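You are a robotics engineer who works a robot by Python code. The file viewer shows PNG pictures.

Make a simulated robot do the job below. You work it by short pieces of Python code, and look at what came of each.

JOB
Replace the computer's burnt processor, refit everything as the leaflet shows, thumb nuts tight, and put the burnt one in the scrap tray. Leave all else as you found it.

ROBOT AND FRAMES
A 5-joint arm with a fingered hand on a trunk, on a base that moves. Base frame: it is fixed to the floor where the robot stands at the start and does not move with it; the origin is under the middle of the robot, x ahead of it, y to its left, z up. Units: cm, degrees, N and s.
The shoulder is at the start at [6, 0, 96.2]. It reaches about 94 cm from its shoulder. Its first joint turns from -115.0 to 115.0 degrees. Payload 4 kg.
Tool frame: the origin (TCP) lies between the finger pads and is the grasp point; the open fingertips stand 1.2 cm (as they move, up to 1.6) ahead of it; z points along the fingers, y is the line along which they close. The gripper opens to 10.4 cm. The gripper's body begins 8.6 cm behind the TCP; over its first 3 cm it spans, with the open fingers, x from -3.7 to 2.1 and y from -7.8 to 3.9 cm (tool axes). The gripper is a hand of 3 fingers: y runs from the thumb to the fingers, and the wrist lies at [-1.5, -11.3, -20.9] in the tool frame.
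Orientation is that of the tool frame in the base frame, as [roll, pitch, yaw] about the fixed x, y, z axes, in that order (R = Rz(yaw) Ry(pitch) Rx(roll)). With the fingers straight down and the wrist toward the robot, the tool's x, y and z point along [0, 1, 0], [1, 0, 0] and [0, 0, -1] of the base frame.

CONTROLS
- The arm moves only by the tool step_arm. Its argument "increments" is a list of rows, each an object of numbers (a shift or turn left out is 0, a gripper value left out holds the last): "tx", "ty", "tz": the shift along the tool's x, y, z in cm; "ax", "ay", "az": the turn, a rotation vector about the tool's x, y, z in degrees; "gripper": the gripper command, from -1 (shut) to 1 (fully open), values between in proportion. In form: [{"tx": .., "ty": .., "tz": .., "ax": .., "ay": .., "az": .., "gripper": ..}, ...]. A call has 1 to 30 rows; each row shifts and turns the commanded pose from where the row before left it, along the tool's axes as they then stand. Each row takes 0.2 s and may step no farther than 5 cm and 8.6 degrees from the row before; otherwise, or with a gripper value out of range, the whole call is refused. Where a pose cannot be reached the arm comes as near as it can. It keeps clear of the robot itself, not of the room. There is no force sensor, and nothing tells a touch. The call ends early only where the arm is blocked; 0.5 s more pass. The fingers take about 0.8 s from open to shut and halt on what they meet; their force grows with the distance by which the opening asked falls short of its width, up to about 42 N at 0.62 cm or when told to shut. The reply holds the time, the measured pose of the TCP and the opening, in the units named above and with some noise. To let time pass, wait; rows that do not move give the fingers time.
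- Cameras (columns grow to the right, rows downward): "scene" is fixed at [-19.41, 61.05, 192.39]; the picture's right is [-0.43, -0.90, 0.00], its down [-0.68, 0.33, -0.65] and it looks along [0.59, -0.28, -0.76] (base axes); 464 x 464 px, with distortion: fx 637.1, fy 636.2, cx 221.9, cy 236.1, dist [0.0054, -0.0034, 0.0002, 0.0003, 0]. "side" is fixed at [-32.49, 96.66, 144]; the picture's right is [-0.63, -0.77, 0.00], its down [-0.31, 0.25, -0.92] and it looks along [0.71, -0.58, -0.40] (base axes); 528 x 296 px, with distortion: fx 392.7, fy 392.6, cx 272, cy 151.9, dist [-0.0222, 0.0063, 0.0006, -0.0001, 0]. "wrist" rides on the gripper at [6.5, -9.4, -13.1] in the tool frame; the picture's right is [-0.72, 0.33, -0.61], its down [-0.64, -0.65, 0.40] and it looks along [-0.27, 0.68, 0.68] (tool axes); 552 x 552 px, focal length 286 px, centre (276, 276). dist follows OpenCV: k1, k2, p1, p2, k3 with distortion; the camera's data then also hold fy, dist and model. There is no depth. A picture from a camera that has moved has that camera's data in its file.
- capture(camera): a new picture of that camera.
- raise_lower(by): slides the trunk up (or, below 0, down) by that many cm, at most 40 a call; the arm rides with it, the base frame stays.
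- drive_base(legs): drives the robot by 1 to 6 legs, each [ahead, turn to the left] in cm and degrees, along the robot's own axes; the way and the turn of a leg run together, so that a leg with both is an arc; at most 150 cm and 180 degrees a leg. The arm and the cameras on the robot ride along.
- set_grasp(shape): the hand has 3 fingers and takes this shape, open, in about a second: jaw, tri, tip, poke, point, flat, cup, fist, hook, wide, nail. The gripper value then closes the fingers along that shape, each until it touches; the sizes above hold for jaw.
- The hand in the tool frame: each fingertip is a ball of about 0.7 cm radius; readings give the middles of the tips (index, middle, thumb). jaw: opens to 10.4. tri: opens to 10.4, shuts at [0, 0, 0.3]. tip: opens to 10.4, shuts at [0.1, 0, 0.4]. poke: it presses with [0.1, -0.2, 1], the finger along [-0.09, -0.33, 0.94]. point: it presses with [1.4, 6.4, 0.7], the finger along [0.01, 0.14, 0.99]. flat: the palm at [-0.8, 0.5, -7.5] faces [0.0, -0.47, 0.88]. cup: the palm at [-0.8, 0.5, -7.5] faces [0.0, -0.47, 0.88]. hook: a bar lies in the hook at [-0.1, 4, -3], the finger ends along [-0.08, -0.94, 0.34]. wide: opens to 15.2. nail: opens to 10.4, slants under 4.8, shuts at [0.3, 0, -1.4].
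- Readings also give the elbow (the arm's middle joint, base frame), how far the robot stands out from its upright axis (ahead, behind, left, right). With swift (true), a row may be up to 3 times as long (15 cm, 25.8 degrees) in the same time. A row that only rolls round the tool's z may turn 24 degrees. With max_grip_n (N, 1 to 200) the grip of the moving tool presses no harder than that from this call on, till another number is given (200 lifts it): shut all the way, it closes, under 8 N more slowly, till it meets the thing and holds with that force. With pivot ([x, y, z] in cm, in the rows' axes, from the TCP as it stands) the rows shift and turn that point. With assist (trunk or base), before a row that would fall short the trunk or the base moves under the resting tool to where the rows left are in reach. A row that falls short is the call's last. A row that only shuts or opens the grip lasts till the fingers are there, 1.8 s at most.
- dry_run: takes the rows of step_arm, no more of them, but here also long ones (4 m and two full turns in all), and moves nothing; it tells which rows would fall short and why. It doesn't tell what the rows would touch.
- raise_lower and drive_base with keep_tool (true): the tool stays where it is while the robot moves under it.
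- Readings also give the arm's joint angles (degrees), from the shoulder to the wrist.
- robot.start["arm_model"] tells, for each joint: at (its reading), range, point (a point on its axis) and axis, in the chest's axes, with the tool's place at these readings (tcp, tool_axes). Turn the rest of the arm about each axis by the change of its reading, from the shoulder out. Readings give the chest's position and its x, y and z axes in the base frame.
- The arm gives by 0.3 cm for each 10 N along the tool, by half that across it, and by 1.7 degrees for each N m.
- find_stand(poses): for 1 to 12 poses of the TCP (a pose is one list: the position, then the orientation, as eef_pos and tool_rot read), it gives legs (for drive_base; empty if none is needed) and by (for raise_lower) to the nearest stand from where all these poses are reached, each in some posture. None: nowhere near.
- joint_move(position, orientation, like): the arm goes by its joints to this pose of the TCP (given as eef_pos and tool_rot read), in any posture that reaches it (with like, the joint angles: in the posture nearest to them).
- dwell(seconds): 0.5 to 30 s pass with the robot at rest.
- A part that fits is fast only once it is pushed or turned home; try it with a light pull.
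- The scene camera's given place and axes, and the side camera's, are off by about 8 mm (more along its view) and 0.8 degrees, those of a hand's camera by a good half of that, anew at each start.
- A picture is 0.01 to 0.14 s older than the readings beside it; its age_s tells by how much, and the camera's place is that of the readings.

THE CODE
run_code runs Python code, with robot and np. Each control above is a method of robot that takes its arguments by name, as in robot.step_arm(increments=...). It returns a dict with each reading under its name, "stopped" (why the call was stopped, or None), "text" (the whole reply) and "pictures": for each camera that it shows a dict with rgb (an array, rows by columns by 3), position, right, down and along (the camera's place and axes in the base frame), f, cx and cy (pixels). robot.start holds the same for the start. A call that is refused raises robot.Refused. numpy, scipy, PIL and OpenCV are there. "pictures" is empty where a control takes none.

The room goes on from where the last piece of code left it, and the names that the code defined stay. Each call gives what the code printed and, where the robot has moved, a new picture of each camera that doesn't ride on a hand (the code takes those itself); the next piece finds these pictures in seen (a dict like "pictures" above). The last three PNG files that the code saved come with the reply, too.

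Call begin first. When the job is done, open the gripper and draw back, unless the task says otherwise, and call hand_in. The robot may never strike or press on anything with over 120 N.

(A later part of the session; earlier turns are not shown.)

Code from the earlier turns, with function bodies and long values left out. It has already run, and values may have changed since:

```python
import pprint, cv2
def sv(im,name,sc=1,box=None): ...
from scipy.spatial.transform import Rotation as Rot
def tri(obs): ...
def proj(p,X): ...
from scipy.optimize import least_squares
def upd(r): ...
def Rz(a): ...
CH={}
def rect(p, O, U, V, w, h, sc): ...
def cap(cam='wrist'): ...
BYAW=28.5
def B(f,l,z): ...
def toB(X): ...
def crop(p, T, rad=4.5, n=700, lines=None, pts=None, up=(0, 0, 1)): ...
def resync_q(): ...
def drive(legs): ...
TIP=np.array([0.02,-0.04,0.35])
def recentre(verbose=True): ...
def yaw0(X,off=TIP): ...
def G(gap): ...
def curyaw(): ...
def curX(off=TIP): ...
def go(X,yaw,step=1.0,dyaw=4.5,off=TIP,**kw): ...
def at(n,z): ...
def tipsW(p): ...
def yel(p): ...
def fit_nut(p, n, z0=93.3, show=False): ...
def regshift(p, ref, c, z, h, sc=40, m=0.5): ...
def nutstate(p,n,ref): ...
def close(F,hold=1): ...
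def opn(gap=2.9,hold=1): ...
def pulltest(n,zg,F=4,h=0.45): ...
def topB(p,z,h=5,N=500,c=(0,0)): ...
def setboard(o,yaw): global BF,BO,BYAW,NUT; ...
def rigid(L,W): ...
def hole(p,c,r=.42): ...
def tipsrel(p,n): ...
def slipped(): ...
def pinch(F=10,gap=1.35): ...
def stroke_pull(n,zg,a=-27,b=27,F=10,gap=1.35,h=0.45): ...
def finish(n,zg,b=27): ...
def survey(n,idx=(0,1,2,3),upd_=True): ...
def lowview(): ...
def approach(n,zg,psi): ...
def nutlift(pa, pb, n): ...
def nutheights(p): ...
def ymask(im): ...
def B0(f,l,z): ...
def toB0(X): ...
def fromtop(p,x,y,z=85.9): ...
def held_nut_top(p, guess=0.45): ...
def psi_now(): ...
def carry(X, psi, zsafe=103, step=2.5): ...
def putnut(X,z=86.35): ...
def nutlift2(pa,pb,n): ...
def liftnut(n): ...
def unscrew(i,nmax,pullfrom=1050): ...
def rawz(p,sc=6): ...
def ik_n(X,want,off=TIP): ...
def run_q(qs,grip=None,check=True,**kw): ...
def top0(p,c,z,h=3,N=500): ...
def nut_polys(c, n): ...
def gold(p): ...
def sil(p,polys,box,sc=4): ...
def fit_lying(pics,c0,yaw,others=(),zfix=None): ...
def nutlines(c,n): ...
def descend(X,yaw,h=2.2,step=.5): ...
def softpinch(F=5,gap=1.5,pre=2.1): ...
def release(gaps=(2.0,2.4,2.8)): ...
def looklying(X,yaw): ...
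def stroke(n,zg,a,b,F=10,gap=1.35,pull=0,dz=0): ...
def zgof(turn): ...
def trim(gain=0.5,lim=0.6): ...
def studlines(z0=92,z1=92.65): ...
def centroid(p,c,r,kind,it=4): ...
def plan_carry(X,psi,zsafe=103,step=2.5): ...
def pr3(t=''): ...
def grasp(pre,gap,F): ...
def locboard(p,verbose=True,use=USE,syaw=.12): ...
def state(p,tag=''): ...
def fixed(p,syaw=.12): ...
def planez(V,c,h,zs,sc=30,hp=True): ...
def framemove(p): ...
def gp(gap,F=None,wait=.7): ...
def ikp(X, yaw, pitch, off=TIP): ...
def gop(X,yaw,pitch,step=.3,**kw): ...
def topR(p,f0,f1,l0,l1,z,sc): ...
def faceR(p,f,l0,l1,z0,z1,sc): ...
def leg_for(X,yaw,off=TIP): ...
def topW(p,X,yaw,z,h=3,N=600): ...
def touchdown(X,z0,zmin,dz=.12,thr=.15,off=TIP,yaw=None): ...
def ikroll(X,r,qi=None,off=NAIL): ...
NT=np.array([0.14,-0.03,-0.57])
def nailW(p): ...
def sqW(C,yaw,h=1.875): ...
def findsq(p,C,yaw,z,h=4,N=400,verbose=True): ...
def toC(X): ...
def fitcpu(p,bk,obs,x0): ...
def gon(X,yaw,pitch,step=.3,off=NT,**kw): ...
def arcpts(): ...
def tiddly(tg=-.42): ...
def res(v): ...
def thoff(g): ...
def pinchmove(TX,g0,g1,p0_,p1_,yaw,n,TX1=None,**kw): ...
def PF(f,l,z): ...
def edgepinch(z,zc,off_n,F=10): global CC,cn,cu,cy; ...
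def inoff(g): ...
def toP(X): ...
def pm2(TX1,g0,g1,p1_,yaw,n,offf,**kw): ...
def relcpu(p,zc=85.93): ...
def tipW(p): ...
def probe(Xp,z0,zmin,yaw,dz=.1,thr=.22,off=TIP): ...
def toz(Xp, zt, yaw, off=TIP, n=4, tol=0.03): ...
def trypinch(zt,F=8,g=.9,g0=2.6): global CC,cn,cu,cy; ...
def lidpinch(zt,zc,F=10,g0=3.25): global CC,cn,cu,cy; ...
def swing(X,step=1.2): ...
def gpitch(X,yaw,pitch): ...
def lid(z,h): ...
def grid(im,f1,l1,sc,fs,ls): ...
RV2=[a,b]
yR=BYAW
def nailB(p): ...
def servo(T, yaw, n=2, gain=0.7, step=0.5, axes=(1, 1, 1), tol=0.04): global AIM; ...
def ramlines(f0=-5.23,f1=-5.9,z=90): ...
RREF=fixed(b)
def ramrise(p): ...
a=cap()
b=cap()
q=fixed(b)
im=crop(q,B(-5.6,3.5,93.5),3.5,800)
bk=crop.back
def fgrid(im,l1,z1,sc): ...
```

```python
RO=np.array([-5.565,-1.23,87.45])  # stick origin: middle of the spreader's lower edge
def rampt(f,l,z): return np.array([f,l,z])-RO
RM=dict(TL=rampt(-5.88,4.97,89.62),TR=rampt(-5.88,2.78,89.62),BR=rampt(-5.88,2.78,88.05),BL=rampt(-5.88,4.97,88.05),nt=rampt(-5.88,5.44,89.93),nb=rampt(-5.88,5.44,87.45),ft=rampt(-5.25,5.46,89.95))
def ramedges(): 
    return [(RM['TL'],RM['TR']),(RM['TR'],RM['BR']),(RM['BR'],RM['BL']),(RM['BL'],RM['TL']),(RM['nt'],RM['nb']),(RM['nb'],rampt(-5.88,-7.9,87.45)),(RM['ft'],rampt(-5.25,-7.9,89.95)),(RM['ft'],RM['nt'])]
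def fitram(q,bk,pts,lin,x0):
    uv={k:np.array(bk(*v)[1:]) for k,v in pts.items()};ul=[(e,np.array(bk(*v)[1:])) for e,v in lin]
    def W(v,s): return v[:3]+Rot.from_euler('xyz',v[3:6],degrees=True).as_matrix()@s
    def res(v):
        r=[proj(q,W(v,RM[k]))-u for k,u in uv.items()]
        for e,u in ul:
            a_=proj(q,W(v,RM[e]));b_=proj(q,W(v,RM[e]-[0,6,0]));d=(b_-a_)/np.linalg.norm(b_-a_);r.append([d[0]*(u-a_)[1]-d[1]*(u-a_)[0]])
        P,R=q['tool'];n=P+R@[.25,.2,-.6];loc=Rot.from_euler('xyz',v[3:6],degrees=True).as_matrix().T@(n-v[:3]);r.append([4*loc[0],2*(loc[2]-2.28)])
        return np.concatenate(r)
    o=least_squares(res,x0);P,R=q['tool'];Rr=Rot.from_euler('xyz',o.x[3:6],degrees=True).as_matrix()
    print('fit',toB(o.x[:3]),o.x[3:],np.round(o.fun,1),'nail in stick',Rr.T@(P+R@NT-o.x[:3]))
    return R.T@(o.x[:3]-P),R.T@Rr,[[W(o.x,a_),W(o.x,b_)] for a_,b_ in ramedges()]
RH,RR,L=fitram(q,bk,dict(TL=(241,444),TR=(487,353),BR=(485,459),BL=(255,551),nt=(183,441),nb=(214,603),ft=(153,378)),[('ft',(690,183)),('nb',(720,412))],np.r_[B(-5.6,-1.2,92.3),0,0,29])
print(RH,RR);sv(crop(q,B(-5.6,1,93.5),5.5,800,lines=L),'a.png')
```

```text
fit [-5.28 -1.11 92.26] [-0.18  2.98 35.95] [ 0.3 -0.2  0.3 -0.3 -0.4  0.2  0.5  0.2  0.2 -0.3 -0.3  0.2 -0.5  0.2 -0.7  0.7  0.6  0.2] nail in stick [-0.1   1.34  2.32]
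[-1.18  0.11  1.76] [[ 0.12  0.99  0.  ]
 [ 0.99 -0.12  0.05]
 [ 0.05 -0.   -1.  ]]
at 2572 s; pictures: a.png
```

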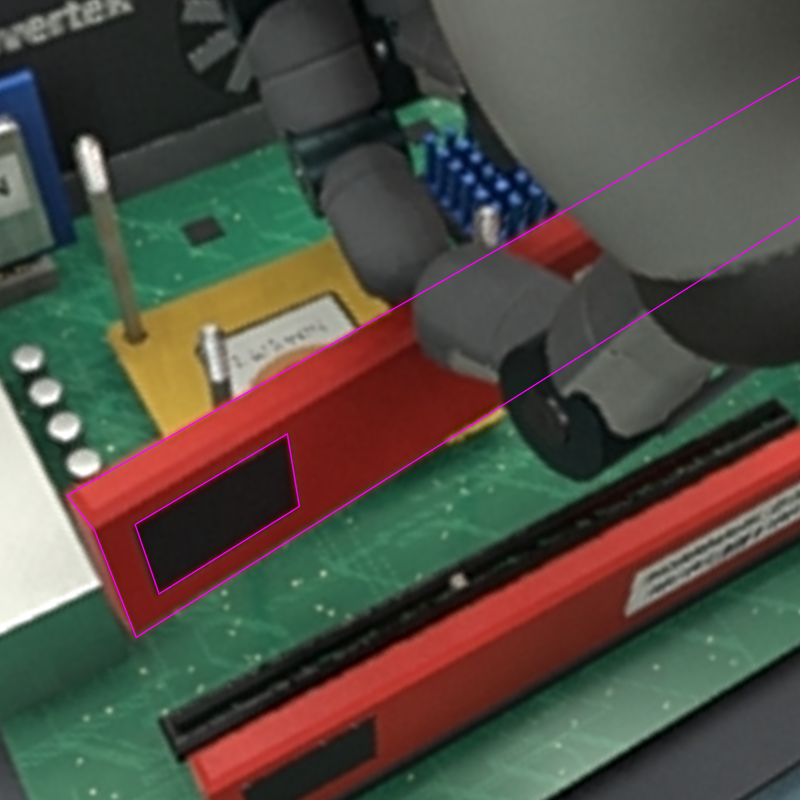

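```python
go(B(-3,0,101.5),BYAW,step=.9,off=NT);pr3()
S_CH=(CH['c'].copy(),CH['yaw'])
drive([[43.5,0]]);resync_q();recentre();pr3()
swing(B0(5,-47,96),1.0);a,_=trim(.7,1.2);pr3()
RHOLD=B0(11,-44.5,86.1)
def topG(p,X,yaw,z,hf,hl,sc):
    im=rect(p,at(X,z)+Rz(yaw)@[hf,hl,0],-Rz(yaw)[:,1],-Rz(yaw)[:,0],2*hl+1e-6,2*hf+1e-6,sc).copy()
    for k in range(-int(hf),int(hf)+1): y=int((hf-k)*sc);cv2.line(im,(0,y),(14,y),(0,0,0),1);cv2.putText(im,str(k),(16,y+4),0,.4,(0,0,0))
    for k in range(-int(hl),int(hl)+1): x=int((hl-k)*sc);cv2.line(im,(x,0),(x,12),(0,0,0),1);cv2.putText(im,str(k),(x-5,24),0,.4,(0,0,0))
    return im
swing(B0(9,-55,95),1.0);b=cap()
sv(np.vstack([topG(p,RHOLD,33,86.1,3,9,80) for p in(a,b)]),'a.png');HV=[a,b]
```

```text
0.01 -0.48 [[0.49, 0.3, -1.44], [-0.89, -0.19, -5.86], [0.32, -0.62, -1.58]] 2573.9
stopped None chest [ 17.13  -6.43 112.05] -56.4 shoulder B [-48.34 -44.46 112.05] err (array([-0.23, -0.03, -0.17]), array([-0.17,  0.13,  0.17]))
recentre [-0.09  0.03  0.06] [ 0.03 -0.03  0.07] 0.004
 0.01 -0.48 [[0.49, 0.3, -1.44], [-0.89, -0.19, -5.86], [0.32, -0.62, -1.58]] 2576.8
 0.01 -0.48 [[0.49, 0.3, -1.44], [-0.89, -0.19, -5.86], [0.32, -0.62, -1.58]] 2578.9
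at 2581 s; pictures: scene, side, a.png
```

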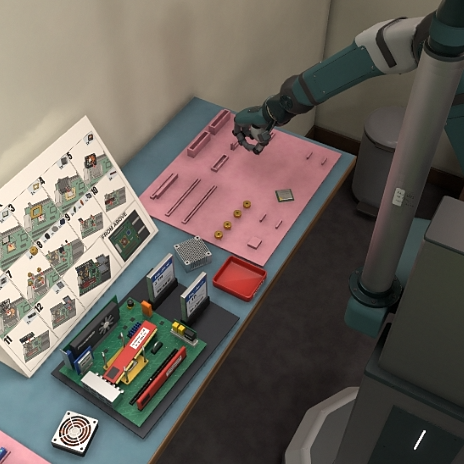

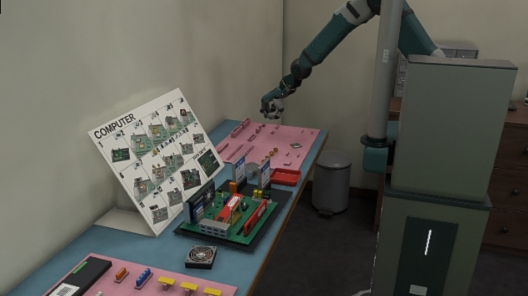

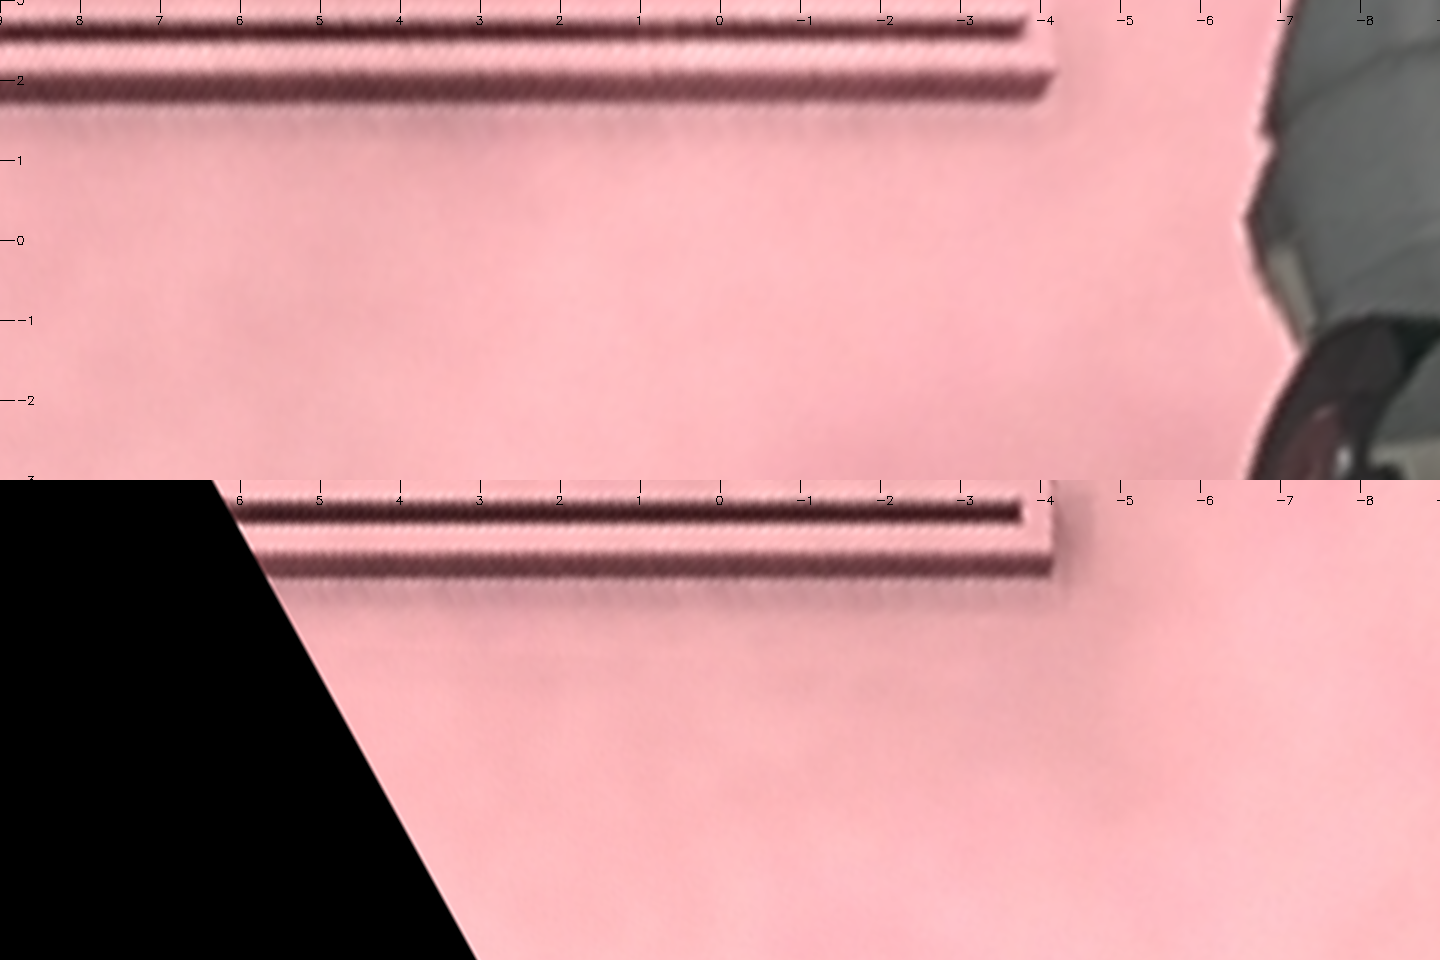

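```python
gp(3,10);swing(B0(0,-45,103),2);dS=(S_CH[0]-CH['c'])@CH['C'];print(dS);drive([[dS[0],0]]);resync_q();recentre()
X=B(1,-8,100);go(X,yaw0(X),step=1.5);p,_=trim(.7,1.2);print(locboard(p)[0]);a=fixed(p)
X=B(-2,-3,99);go(X,yaw0(X),step=1.5);b=fixed(cap());go(B(-2,-6,99),curyaw()+32,step=1.5);c=fixed(cap());go(B(0,-4,100),BYAW,step=1.5)
sv(np.hstack([crop(p,B(0,-.5,89),8.5,850) for p in(a,b)]),'a.png');sv(crop(c,B(0,-.5,89),8.5,850),'b.png');FALL=[a,b,c]
```

```text
[-43.38  -0.11   0.  ]
stopped None chest [ -7.48  30.2  112.15] -56.1 shoulder B [-52.02  -0.48 112.15] err (array([-0.06,  0.  ,  0.03]), array([ 0.05,  0.14, -0.16]))
recentre [0.09 0.05 0.05] [ 0.03 -0.11  0.05] 0.007
loc [0, 1, 7, 8, 11] shift(B) [-0.14 -0.04  0.07] yaw -0.04 rms px 0.08
[-0.1  -0.1   0.07 -0.04]
at 2595 s; pictures: scene, side, a.png, b.png
```

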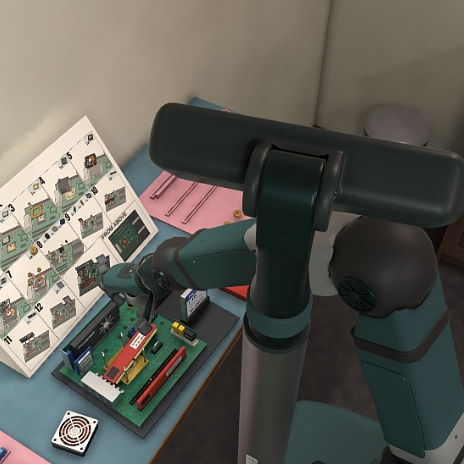

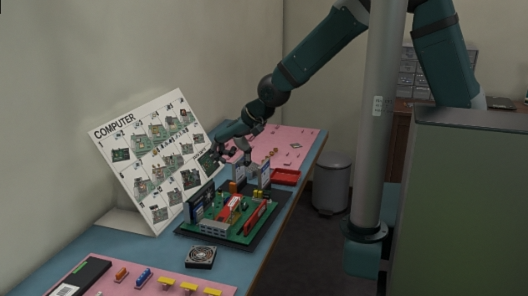

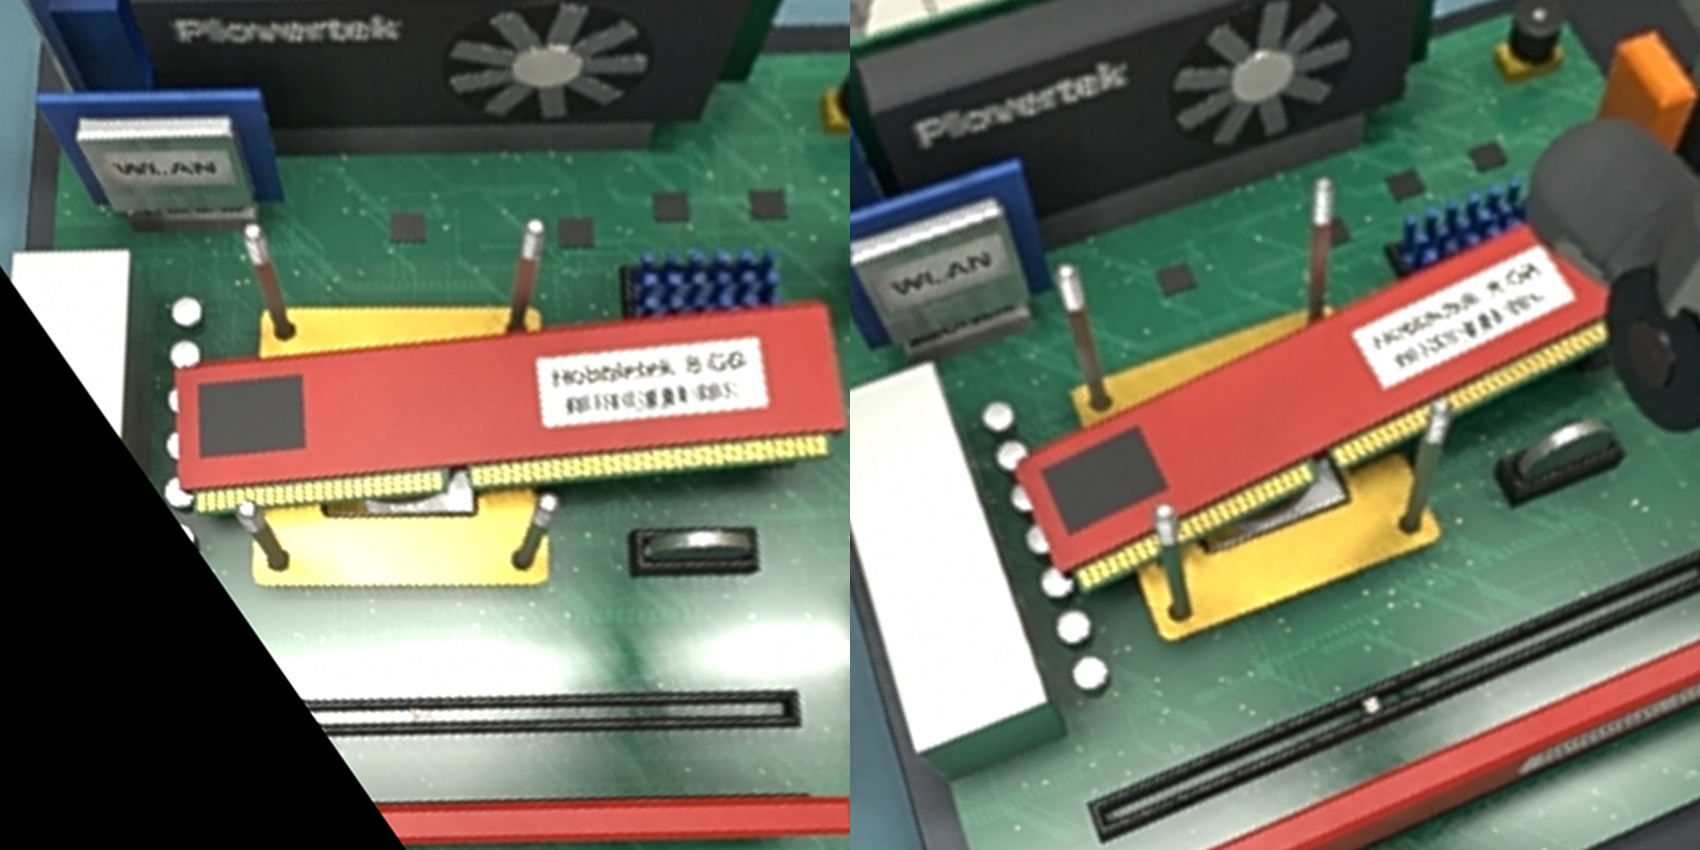

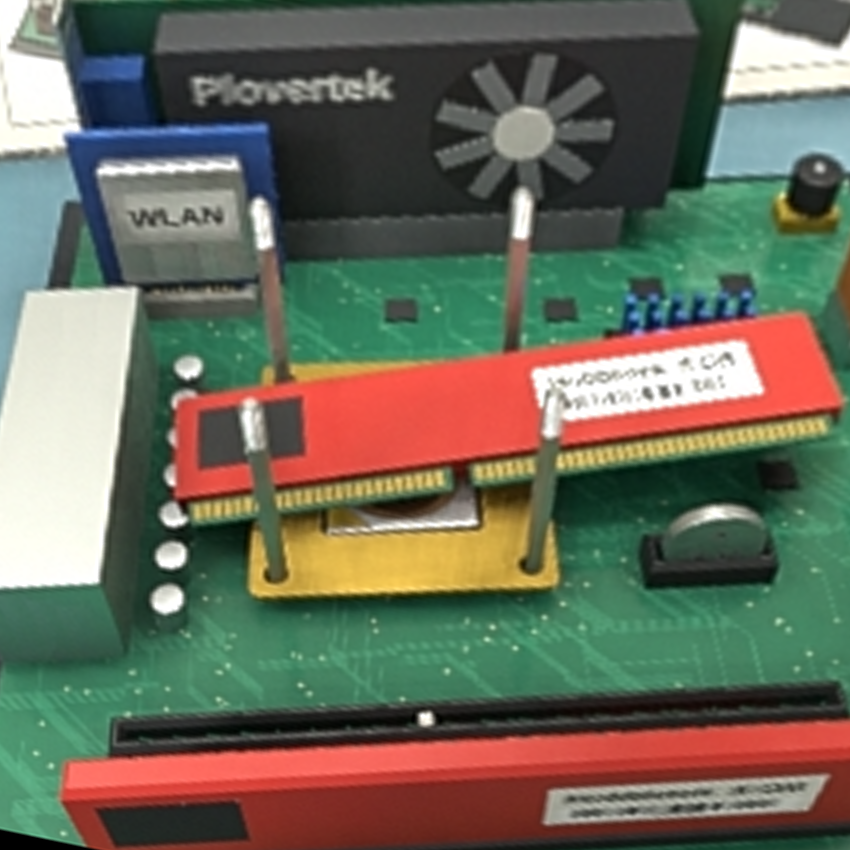

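```python
bks=[]
for p in FALL: crop(p,B(0,-.5,89),8.5,850);bks.append(crop.back)
P3=dict(nt=[(176,368),(165,461),(178,401)],nb=[(182,488),(211,571),(175,499)],TL=[(198,383),(189,470),(198,408)],BR=[(305,447),(317,486),(304,456)],rt=[(830,304),None,(811,313)],rb=[(847,428),None,(843,409)],
 tongueL=[(197,511),(235,591),(190,523)],tongueR=[(828,451),None,(831,436)],chipBL=[(647,260),(560,222),(632,297)],chipBR=[(772,258),None,(749,294)],batt=[(700,538),(714,428),(714,507)])
for k,o in P3.items():
    X,e=tri([bk(*q) for bk,q in zip(bks,o) if q]);print(k,toB(X),np.round(e,2))
sv(grid(topR(RV2[0],-6,6,-11,7,88.6,70),6,7,70,range(-5,6),range(-10,7)),'a.png')
```

```text
nt [ 1.5   4.6  88.35] [0.04 0.06 0.03]
nb [-1.06  4.45 88.31] [0.02 0.02 0.04]
TL [ 1.11  4.16 88.49] [0.01 0.02 0.01]
BR [-0.28  1.93 88.53] [0.02 0.04 0.02]
rt [ 2.28 -8.78 89.4 ] [0.04 0.04]
rb [-0.29 -8.83 89.29] [0.01 0.01]
tongueL [-1.52  4.16 88.11] [0.02 0.03 0.03]
tongueR [-0.66 -8.56 88.91] [0.02 0.02]
chipBL [ 3.6  -5.24 88.73] [0.01 0.06 0.06]
chipBR [ 3.6  -7.9  88.71] [0.03 0.03]
batt [-2.36 -5.81 89.07] [0.04 0.06 0.03]
at 2595 s; pictures: a.png
```

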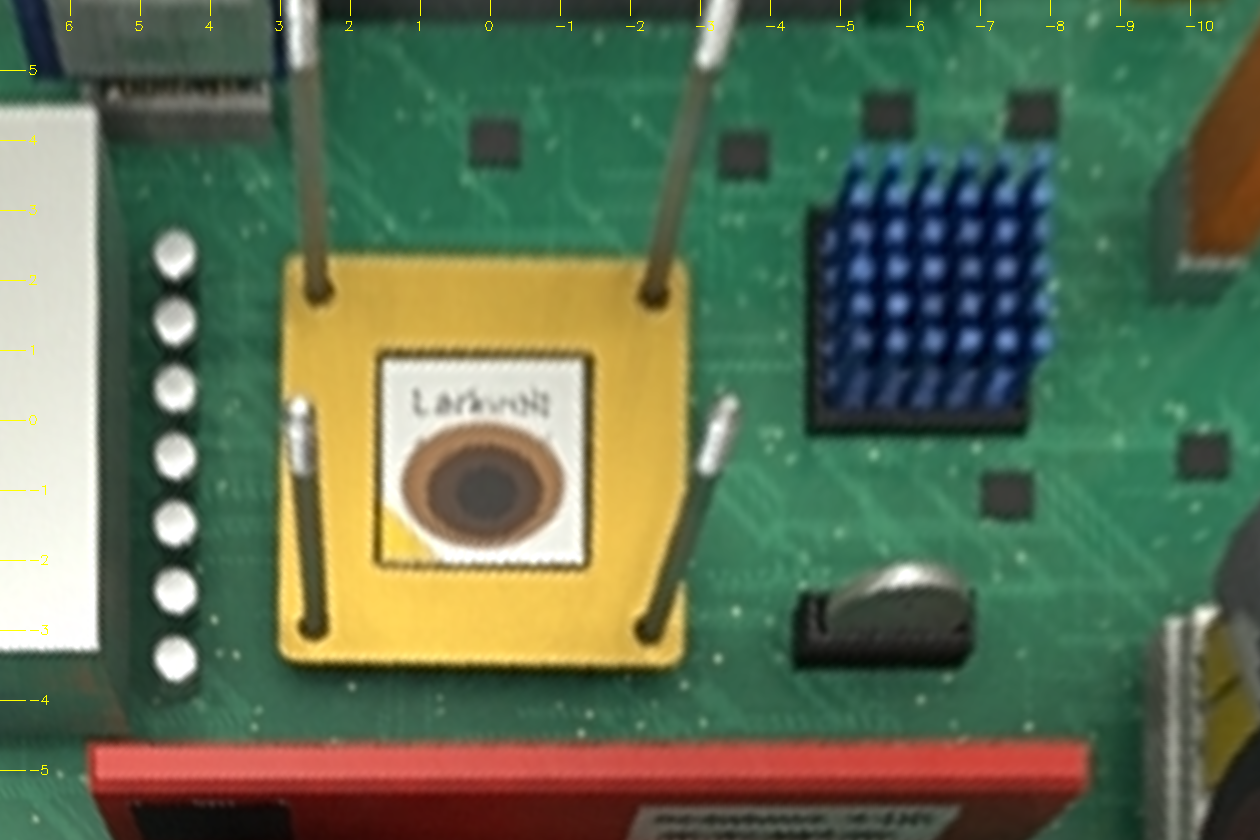

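```python
upd(robot.set_grasp(shape='jaw'));gp(3.4,4);pr3()
yR=BYAW+2
def thoffj(g): return np.array([0,-(g+1.4)/2-.1,.27])
def tipsB(p): return [toB(t) for t in tipsW(fixed(p))]
go(B(1.2,-.1,96),yR,step=1);trim(.6,1);go(B(1.2,-.1,93.8),yR,step=.8);p=cap();print(tipsB(p))
go(B(1.25,-.1,91),yR,step=.5);trim(.5);p=cap();print(tipsB(p));v=[p]
for z in(89.9,89.3,89.0):
    pm2(B(-1.2,-.15,z),3.4,3.4,-2,yR,3,thoffj);p=cap();print(z,tipsB(p));v.append(p)
sv(np.hstack([crop(fixed(p),B(.3,0.3,88.7),5.2,600,pts=tipsW(fixed(p))) for p in v[1:]]),'a.png')
```

```text
3.57 3.48 [[0.59, 2.4, 0.4], [-1.07, 2.42, 0.49], [0.01, -2.48, 0.3]] 2599.3
[array([ 3.69,  0.77, 93.64]), array([ 3.77, -0.9 , 93.61]), array([-1.17,  0.02, 93.77])]
[array([ 3.76,  0.75, 90.98]), array([ 3.84, -0.91, 90.95]), array([-1.09, -0.01, 91.11])]
89.9 [array([ 3.71,  0.63, 89.58]), array([ 3.63, -1.07, 89.71]), array([-1.15, -0.1 , 89.84])]
89.3 [array([ 3.65,  0.64, 89.05]), array([ 3.75, -1.06, 89.19]), array([-1.2 , -0.09, 89.31])]
89.0 [array([ 3.58,  0.64, 88.71]), array([ 3.76, -1.09, 88.89]), array([-1.28, -0.08, 88.97])]
at 2607 s; pictures: scene, side, a.png
```

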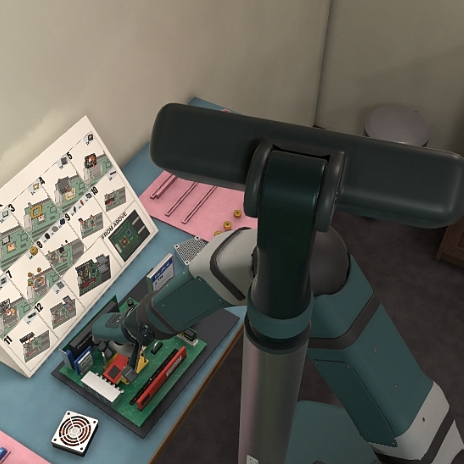

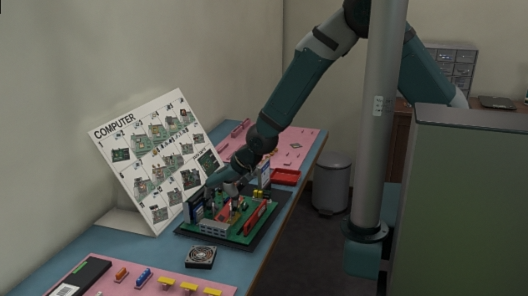

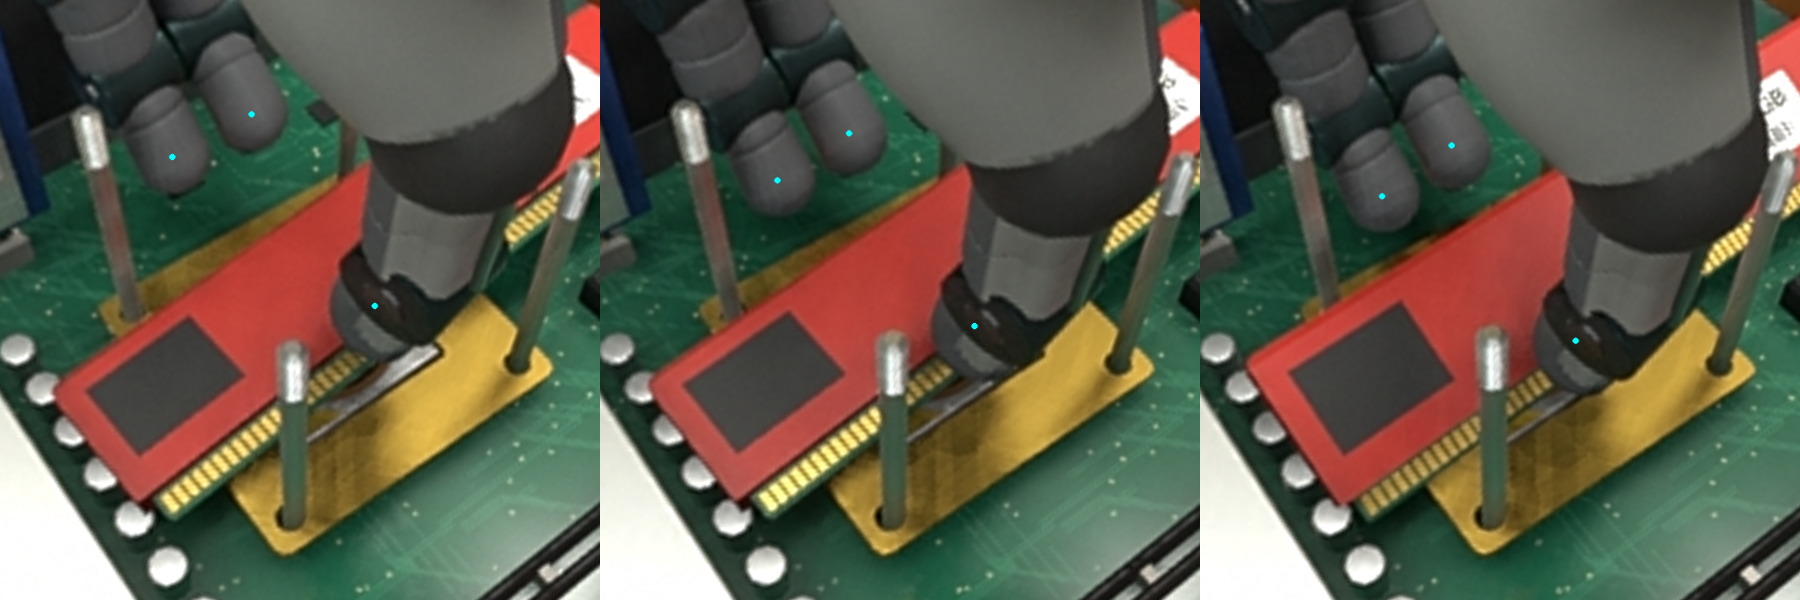

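```python
v=[]
pm2(B(-1.2,-.15,88.72),3.4,3.4,0,yR,3,thoffj);p=cap();print(tipsB(p));v.append(p)
pm2(B(-1.2,-.15,88.72),3.4,2.3,0,yR,5,thoffj,max_grip_n=5);upd(robot.dwell(seconds=.5));p=cap();print(tipsB(p));pr3();v.append(p)
pm2(B(-1.25,-.15,88.72),2.3,1.6,1,yR,4,thoffj);upd(robot.dwell(seconds=.5));p=cap();print(tipsB(p));pr3();v.append(p)
sv(np.hstack([crop(fixed(p),B(.3,0.3,88.7),5.2,600,pts=tipsW(fixed(p))) for p in v]),'a.png')
```

```text
[array([ 3.66,  0.62, 88.52]), array([ 3.79, -1.13, 88.54]), array([-1.2 , -0.13, 88.64])]
[array([ 2.41,  0.6 , 88.66]), array([ 2.55, -1.06, 88.61]), array([-0.68, -0.05, 88.73])]
 2.31 1.71 [[0.6, 1.57, 0.21], [-1.06, 1.66, 0.32], [0.05, -1.54, 0.16]] 2609.4
[array([ 1.76,  0.61, 88.52]), array([ 2.  , -1.12, 88.51]), array([-0.77, -0.02, 88.72])]
 1.83 1.15 [[0.61, 1.31, 0.32], [-1.13, 1.49, 0.4], [0.05, -1.24, 0.11]] 2611.0
at 2611 s; pictures: scene, side, a.png
```

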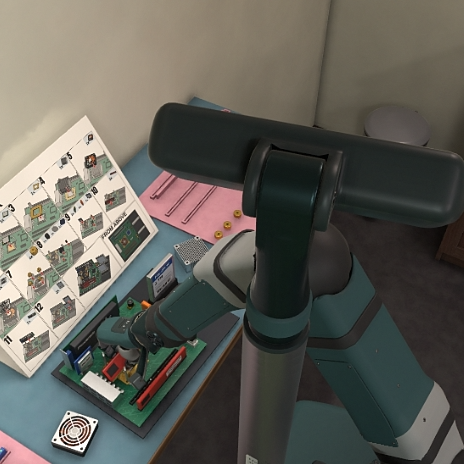

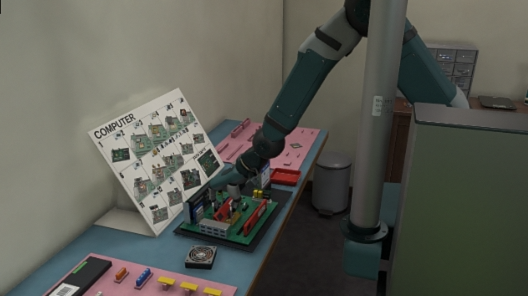

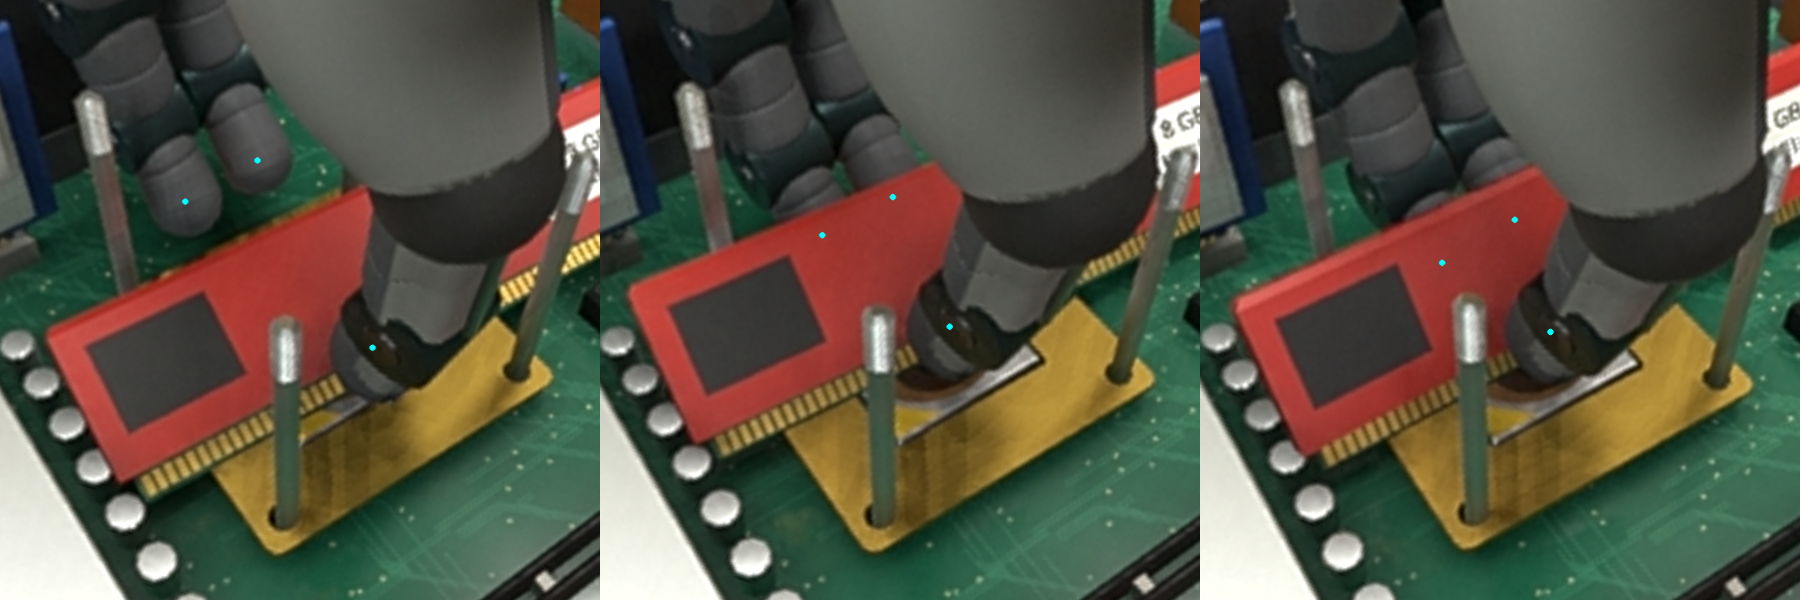

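```python
v=[]
pm2(B(-1.6,-.15,88.9),1.6,1.3,3,yR,5,thoffj,max_grip_n=3);upd(robot.dwell(seconds=.5));p=cap();print(tipsB(p));pr3();v.append(p)
pm2(B(-1.85,-.15,89.4),1.3,1.3,3,yR,5,thoffj);p=cap();print(tipsB(p));pr3();v.append(p)
pm2(B(-1.9,-.15,89.95),1.3,1.3,2,yR,5,thoffj);p=cap();print(tipsB(p));pr3();v.append(p)
sv(np.hstack([crop(fixed(p),B(-.3,0.8,89),5.2,600,pts=tipsW(fixed(p))) for p in v]),'a.png')
```

```text
[array([ 1.05,  0.57, 88.83]), array([ 1.4 , -1.07, 88.87]), array([-1.12, -0.1 , 88.8 ])]
 1.33 0.78 [[0.59, 1.09, 0.32], [-1.06, 1.39, 0.36], [-0.01, -1.09, 0.25]] 2613.1
[array([ 1.16,  0.65, 89.23]), array([ 1.19, -0.98, 89.36]), array([-1.59, -0.05, 89.28])]
 1.29 1.36 [[0.62, 1.37, 0.41], [-1.01, 1.36, 0.35], [0.0, -1.39, 0.24]] 2614.6
[array([ 1.06,  0.64, 89.78]), array([ 1.09, -0.99, 89.9 ]), array([-1.69, -0.06, 89.86])]
 1.29 1.36 [[0.62, 1.37, 0.41], [-1.01, 1.36, 0.35], [0.0, -1.39, 0.24]] 2617.7
at 2618 s; pictures: scene, side, a.png
```

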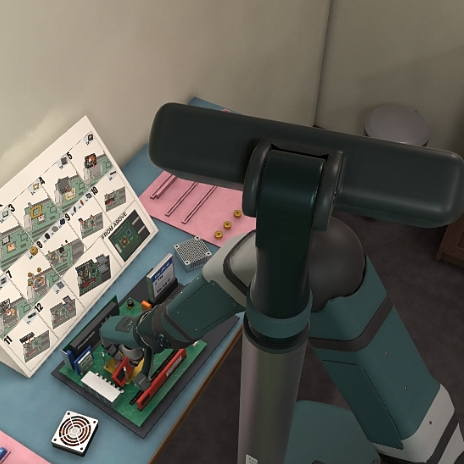

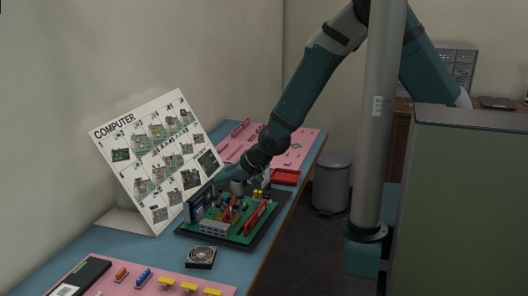

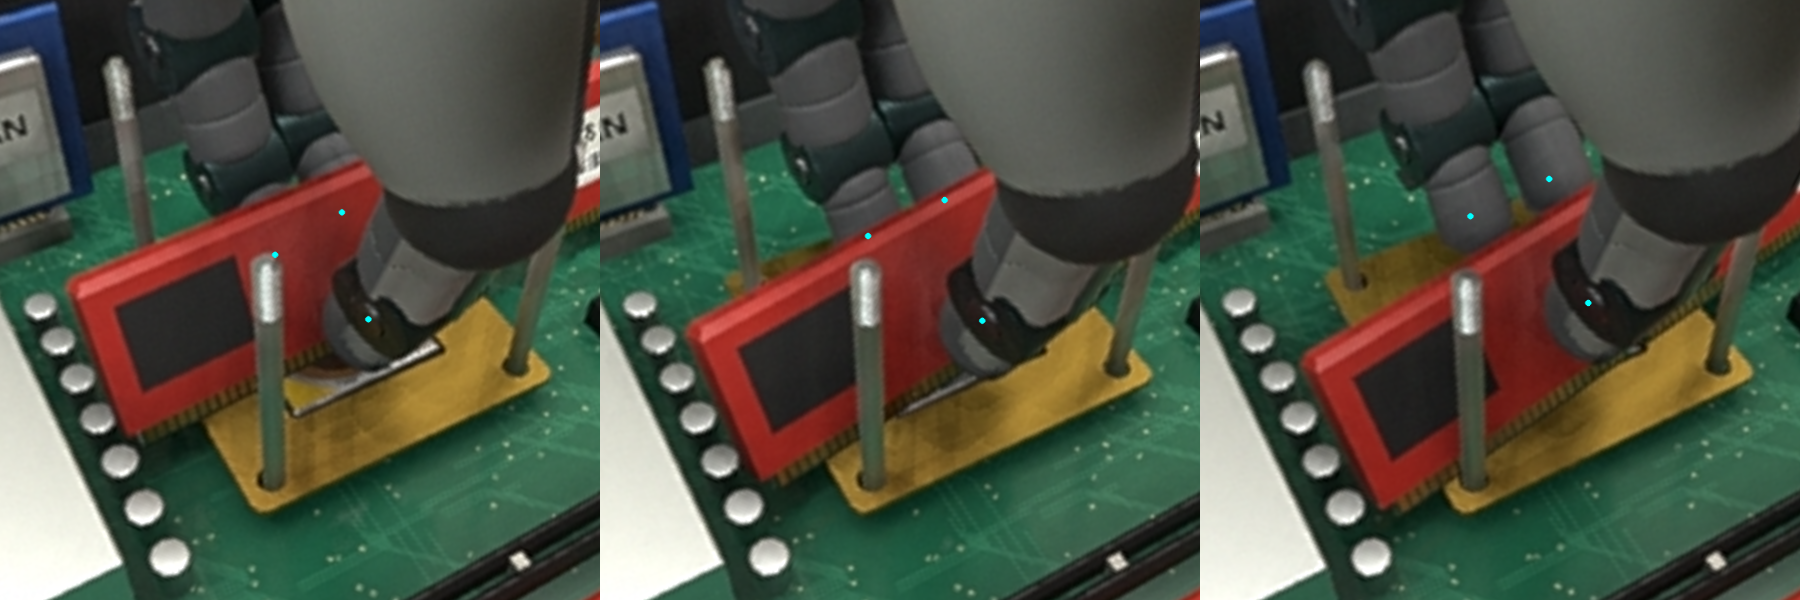

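```python
p=cap();q=fixed(p);pr3();im=crop(q,B(-.5,1.5,88.7),4.5,900,pts=tipsW(q));bk=crop.back;sv(im,'a.png')
```

```text
1.29 1.36 [[0.62, 1.37, 0.41], [-1.01, 1.36, 0.35], [0.0, -1.39, 0.24]] 2617.7
at 2618 s; pictures: a.png
```

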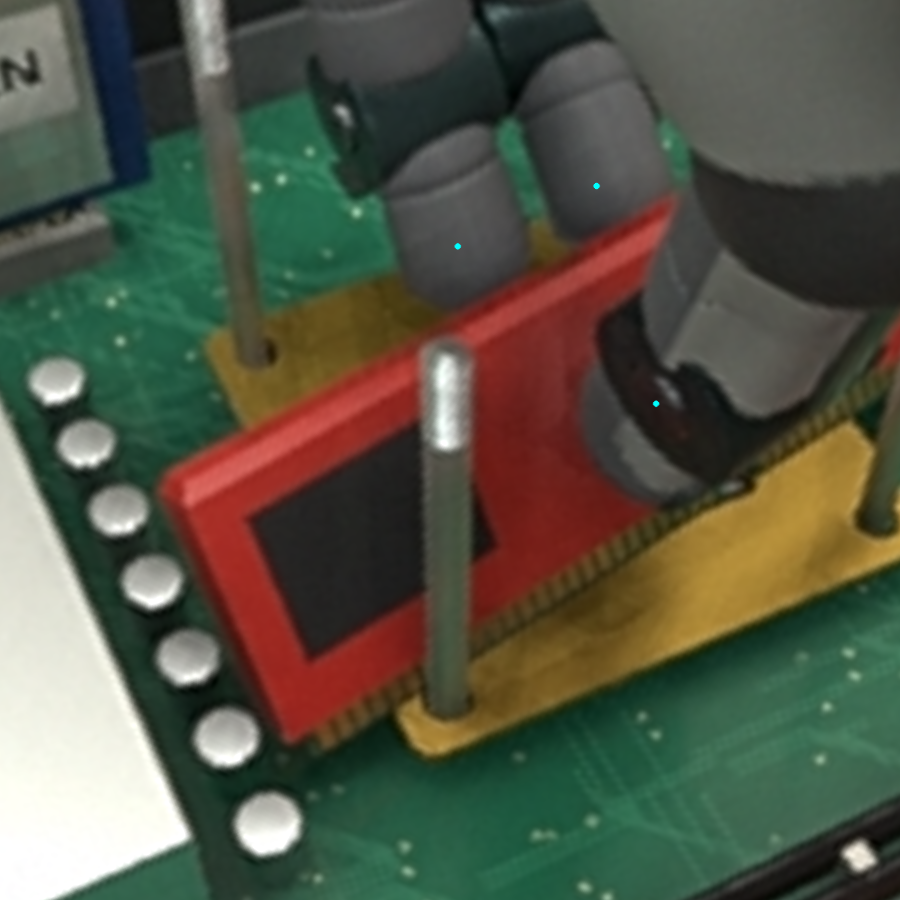

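```python
RM['tongL']=rampt(-5.6,5.1,86.95)
def fitram2(q,bk,pts,lin,x0,extra=None):
    uv={k:np.array(bk(*v)[1:]) for k,v in pts.items()};ul=[(e,np.array(bk(*v)[1:])) for e,v in lin]
    def W(v,s): return B(*(v[:3]+Rot.from_euler('yxz',v[3:6],degrees=True).as_matrix()@s))
    def res(v):
        r=[proj(q,W(v,RM[k]))-u for k,u in uv.items()]
        for e,u in ul:
            a_=proj(q,W(v,RM[e]));b_=proj(q,W(v,RM[e]-[0,6,0]));d=(b_-a_)/np.linalg.norm(b_-a_);r.append([d[0]*(u-a_)[1]-d[1]*(u-a_)[0]])
        if extra: r.append(extra(lambda s:toB(W(v,s))))
        return np.concatenate(r)
    o=least_squares(res,x0);print('fit',o.x,np.round(o.fun,1))
    return o.x,(lambda s:toB(W(o.x,s)))
x,Wf=fitram2(q,bk,dict(TL=(245,519),BR=(497,544),BL=(311,662),nt=(185,508),nb=(290,741),tongL=(322,753)),[('nb',(660,510)),('nt',(660,243))],[-1.3,-2.2,88,35,0,8],lambda W:[4*(W(rampt(-5.565,3.5,86.95))[2]-87.58),4*(W(rampt(-5.565,-2,86.95))[2]-87.58)])
for l in(5.44,0.8,-7.9): print(l,Wf(rampt(-5.565,l,86.95)),Wf(rampt(-5.88,l,90)),Wf(rampt(-5.25,l,90)))
```

```text
fit [-1.1  -2.36 88.01 33.01  0.08 10.16] [ 0.6 -0.3 -0.   0.2 -0.1 -0.5 -0.4  0.3 -0.1 -0.2 -0.   0.6  0.5 -0.4  0.1  0. ]
5.44 [-2.54  4.16 87.6 ] [-1.16  4.4  90.33] [-0.64  4.5  89.98]
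0.8 [-1.72 -0.41 87.59] [-0.35 -0.17 90.32] [ 0.17 -0.07 89.98]
-7.9 [-0.19 -8.97 87.58] [ 1.19 -8.73 90.31] [ 1.71 -8.64 89.96]
at 2618 s; pictures: none, as the robot has not moved
```

```python
v=[]
pm2(B(-2.25,-.25,89.45),1.3,1.3,1,BYAW+3,4,thoffj);p=cap();print(tipsB(p));v.append(p)
pm2(B(-3.0,-.3,89.55),1.3,1.3,1,BYAW+2,5,thoffj);p=cap();print(tipsB(p));v.append(p)
pm2(B(-3.65,-.3,89.8),1.3,1.3,0,BYAW+2,5,thoffj);p=cap();print(tipsB(p));pr3();v.append(p)
sv(np.hstack([crop(fixed(p),B(-1.5,0.8,89),5.2,600,pts=tipsW(fixed(p))) for p in v]),'a.png')
```

```text
[array([ 0.72,  0.58, 89.25]), array([ 0.79, -1.05, 89.39]), array([-2.01, -0.16, 89.41])]
[array([-0.13,  0.5 , 89.26]), array([-0.09, -1.13, 89.38]), array([-2.87, -0.21, 89.4 ])]
[array([-0.74,  0.55, 89.51]), array([-0.7 , -1.08, 89.64]), array([-3.48, -0.16, 89.69])]
 1.29 1.36 [[0.62, 1.37, 0.41], [-1.01, 1.36, 0.35], [0.0, -1.39, 0.24]] 2621.9
at 2622 s; pictures: scene, side, a.png
```

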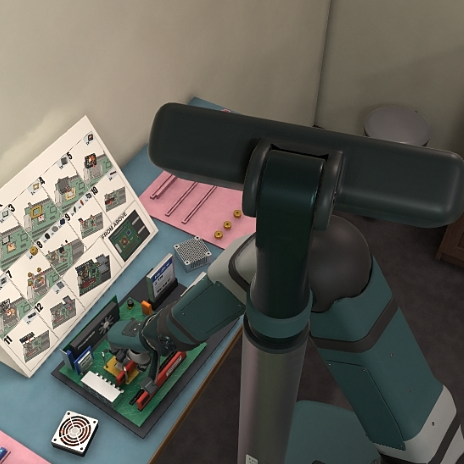

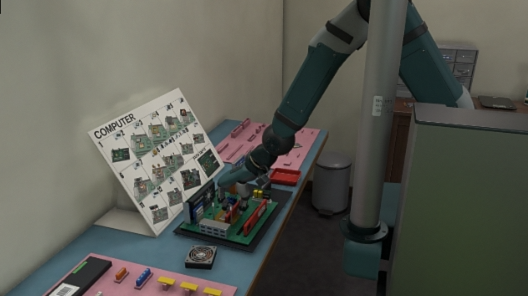

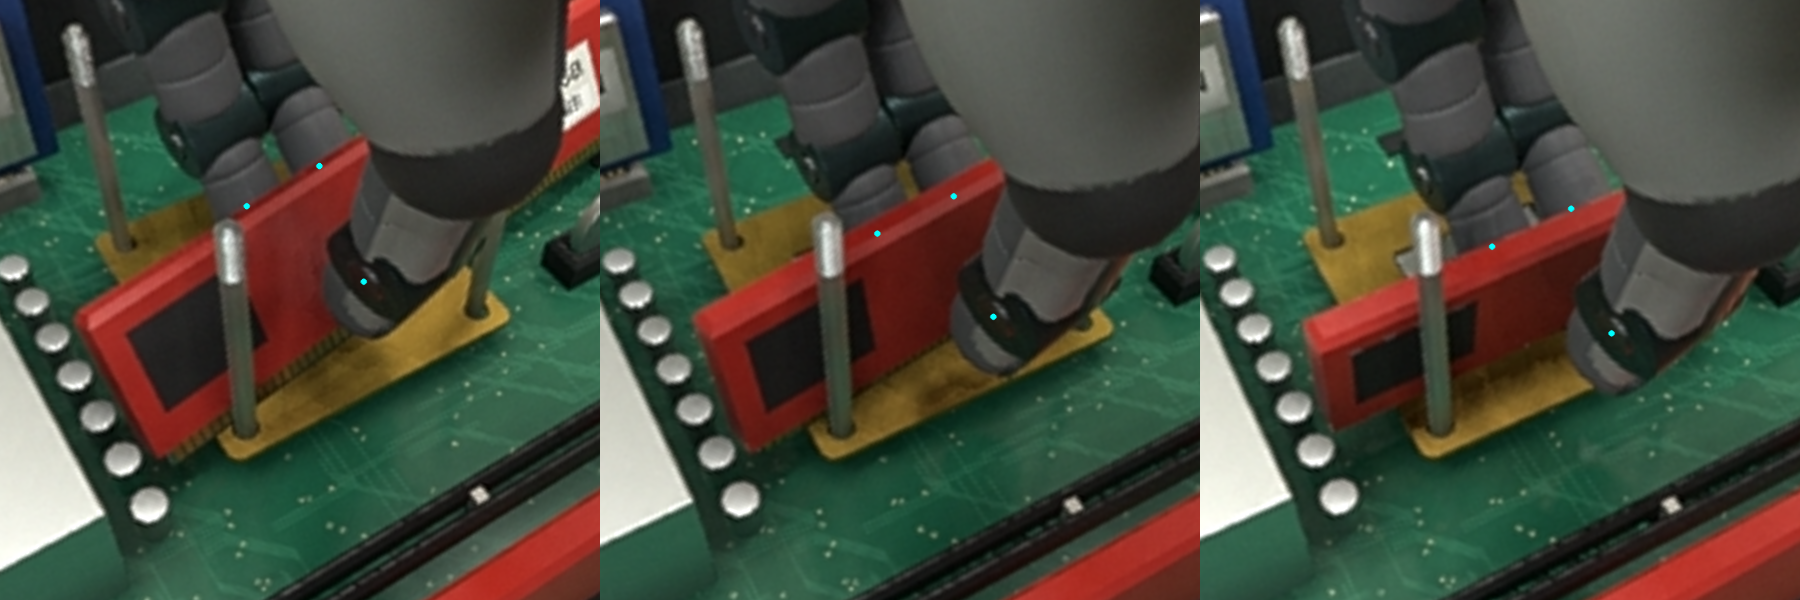

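```python
gon(B(-1.95,-.3,89.85),BYAW+1,0,step=.2,off=TIP)
upd(robot.step_arm(increments=[{'gripper':G(.1)},{},{}],max_grip_n=12));upd(robot.dwell(seconds=1));pr3('shut');a=cap();print(tipsB(a))
go(B(-1.6,-.3,90.4),BYAW+1,step=.2);upd(robot.dwell(seconds=3));pr3('lift');b=cap()
q=fixed(b);im=crop(q,B(-1.5,2,89.5),4,800,pts=tipsW(q));bk=crop.back
sv(np.hstack([crop(fixed(a),B(-1.5,2,89.5),4,800,pts=tipsW(fixed(a))),im]),'a.png')
```

```text
shut 0.27 0.19 [[0.6, 0.81, 0.37], [-1.2, 0.82, 0.36], [-0.05, -0.78, 0.31]] 2625.0
[array([-1.09,  0.37, 89.71]), array([-1.04, -1.42, 89.77]), array([-2.66, -0.3 , 89.79])]
lift 0.32 0.25 [[0.6, 0.81, 0.37], [-1.09, 0.85, 0.44], [-0.07, -0.84, 0.22]] 2629.2
at 2629 s; pictures: scene, side, a.png
```

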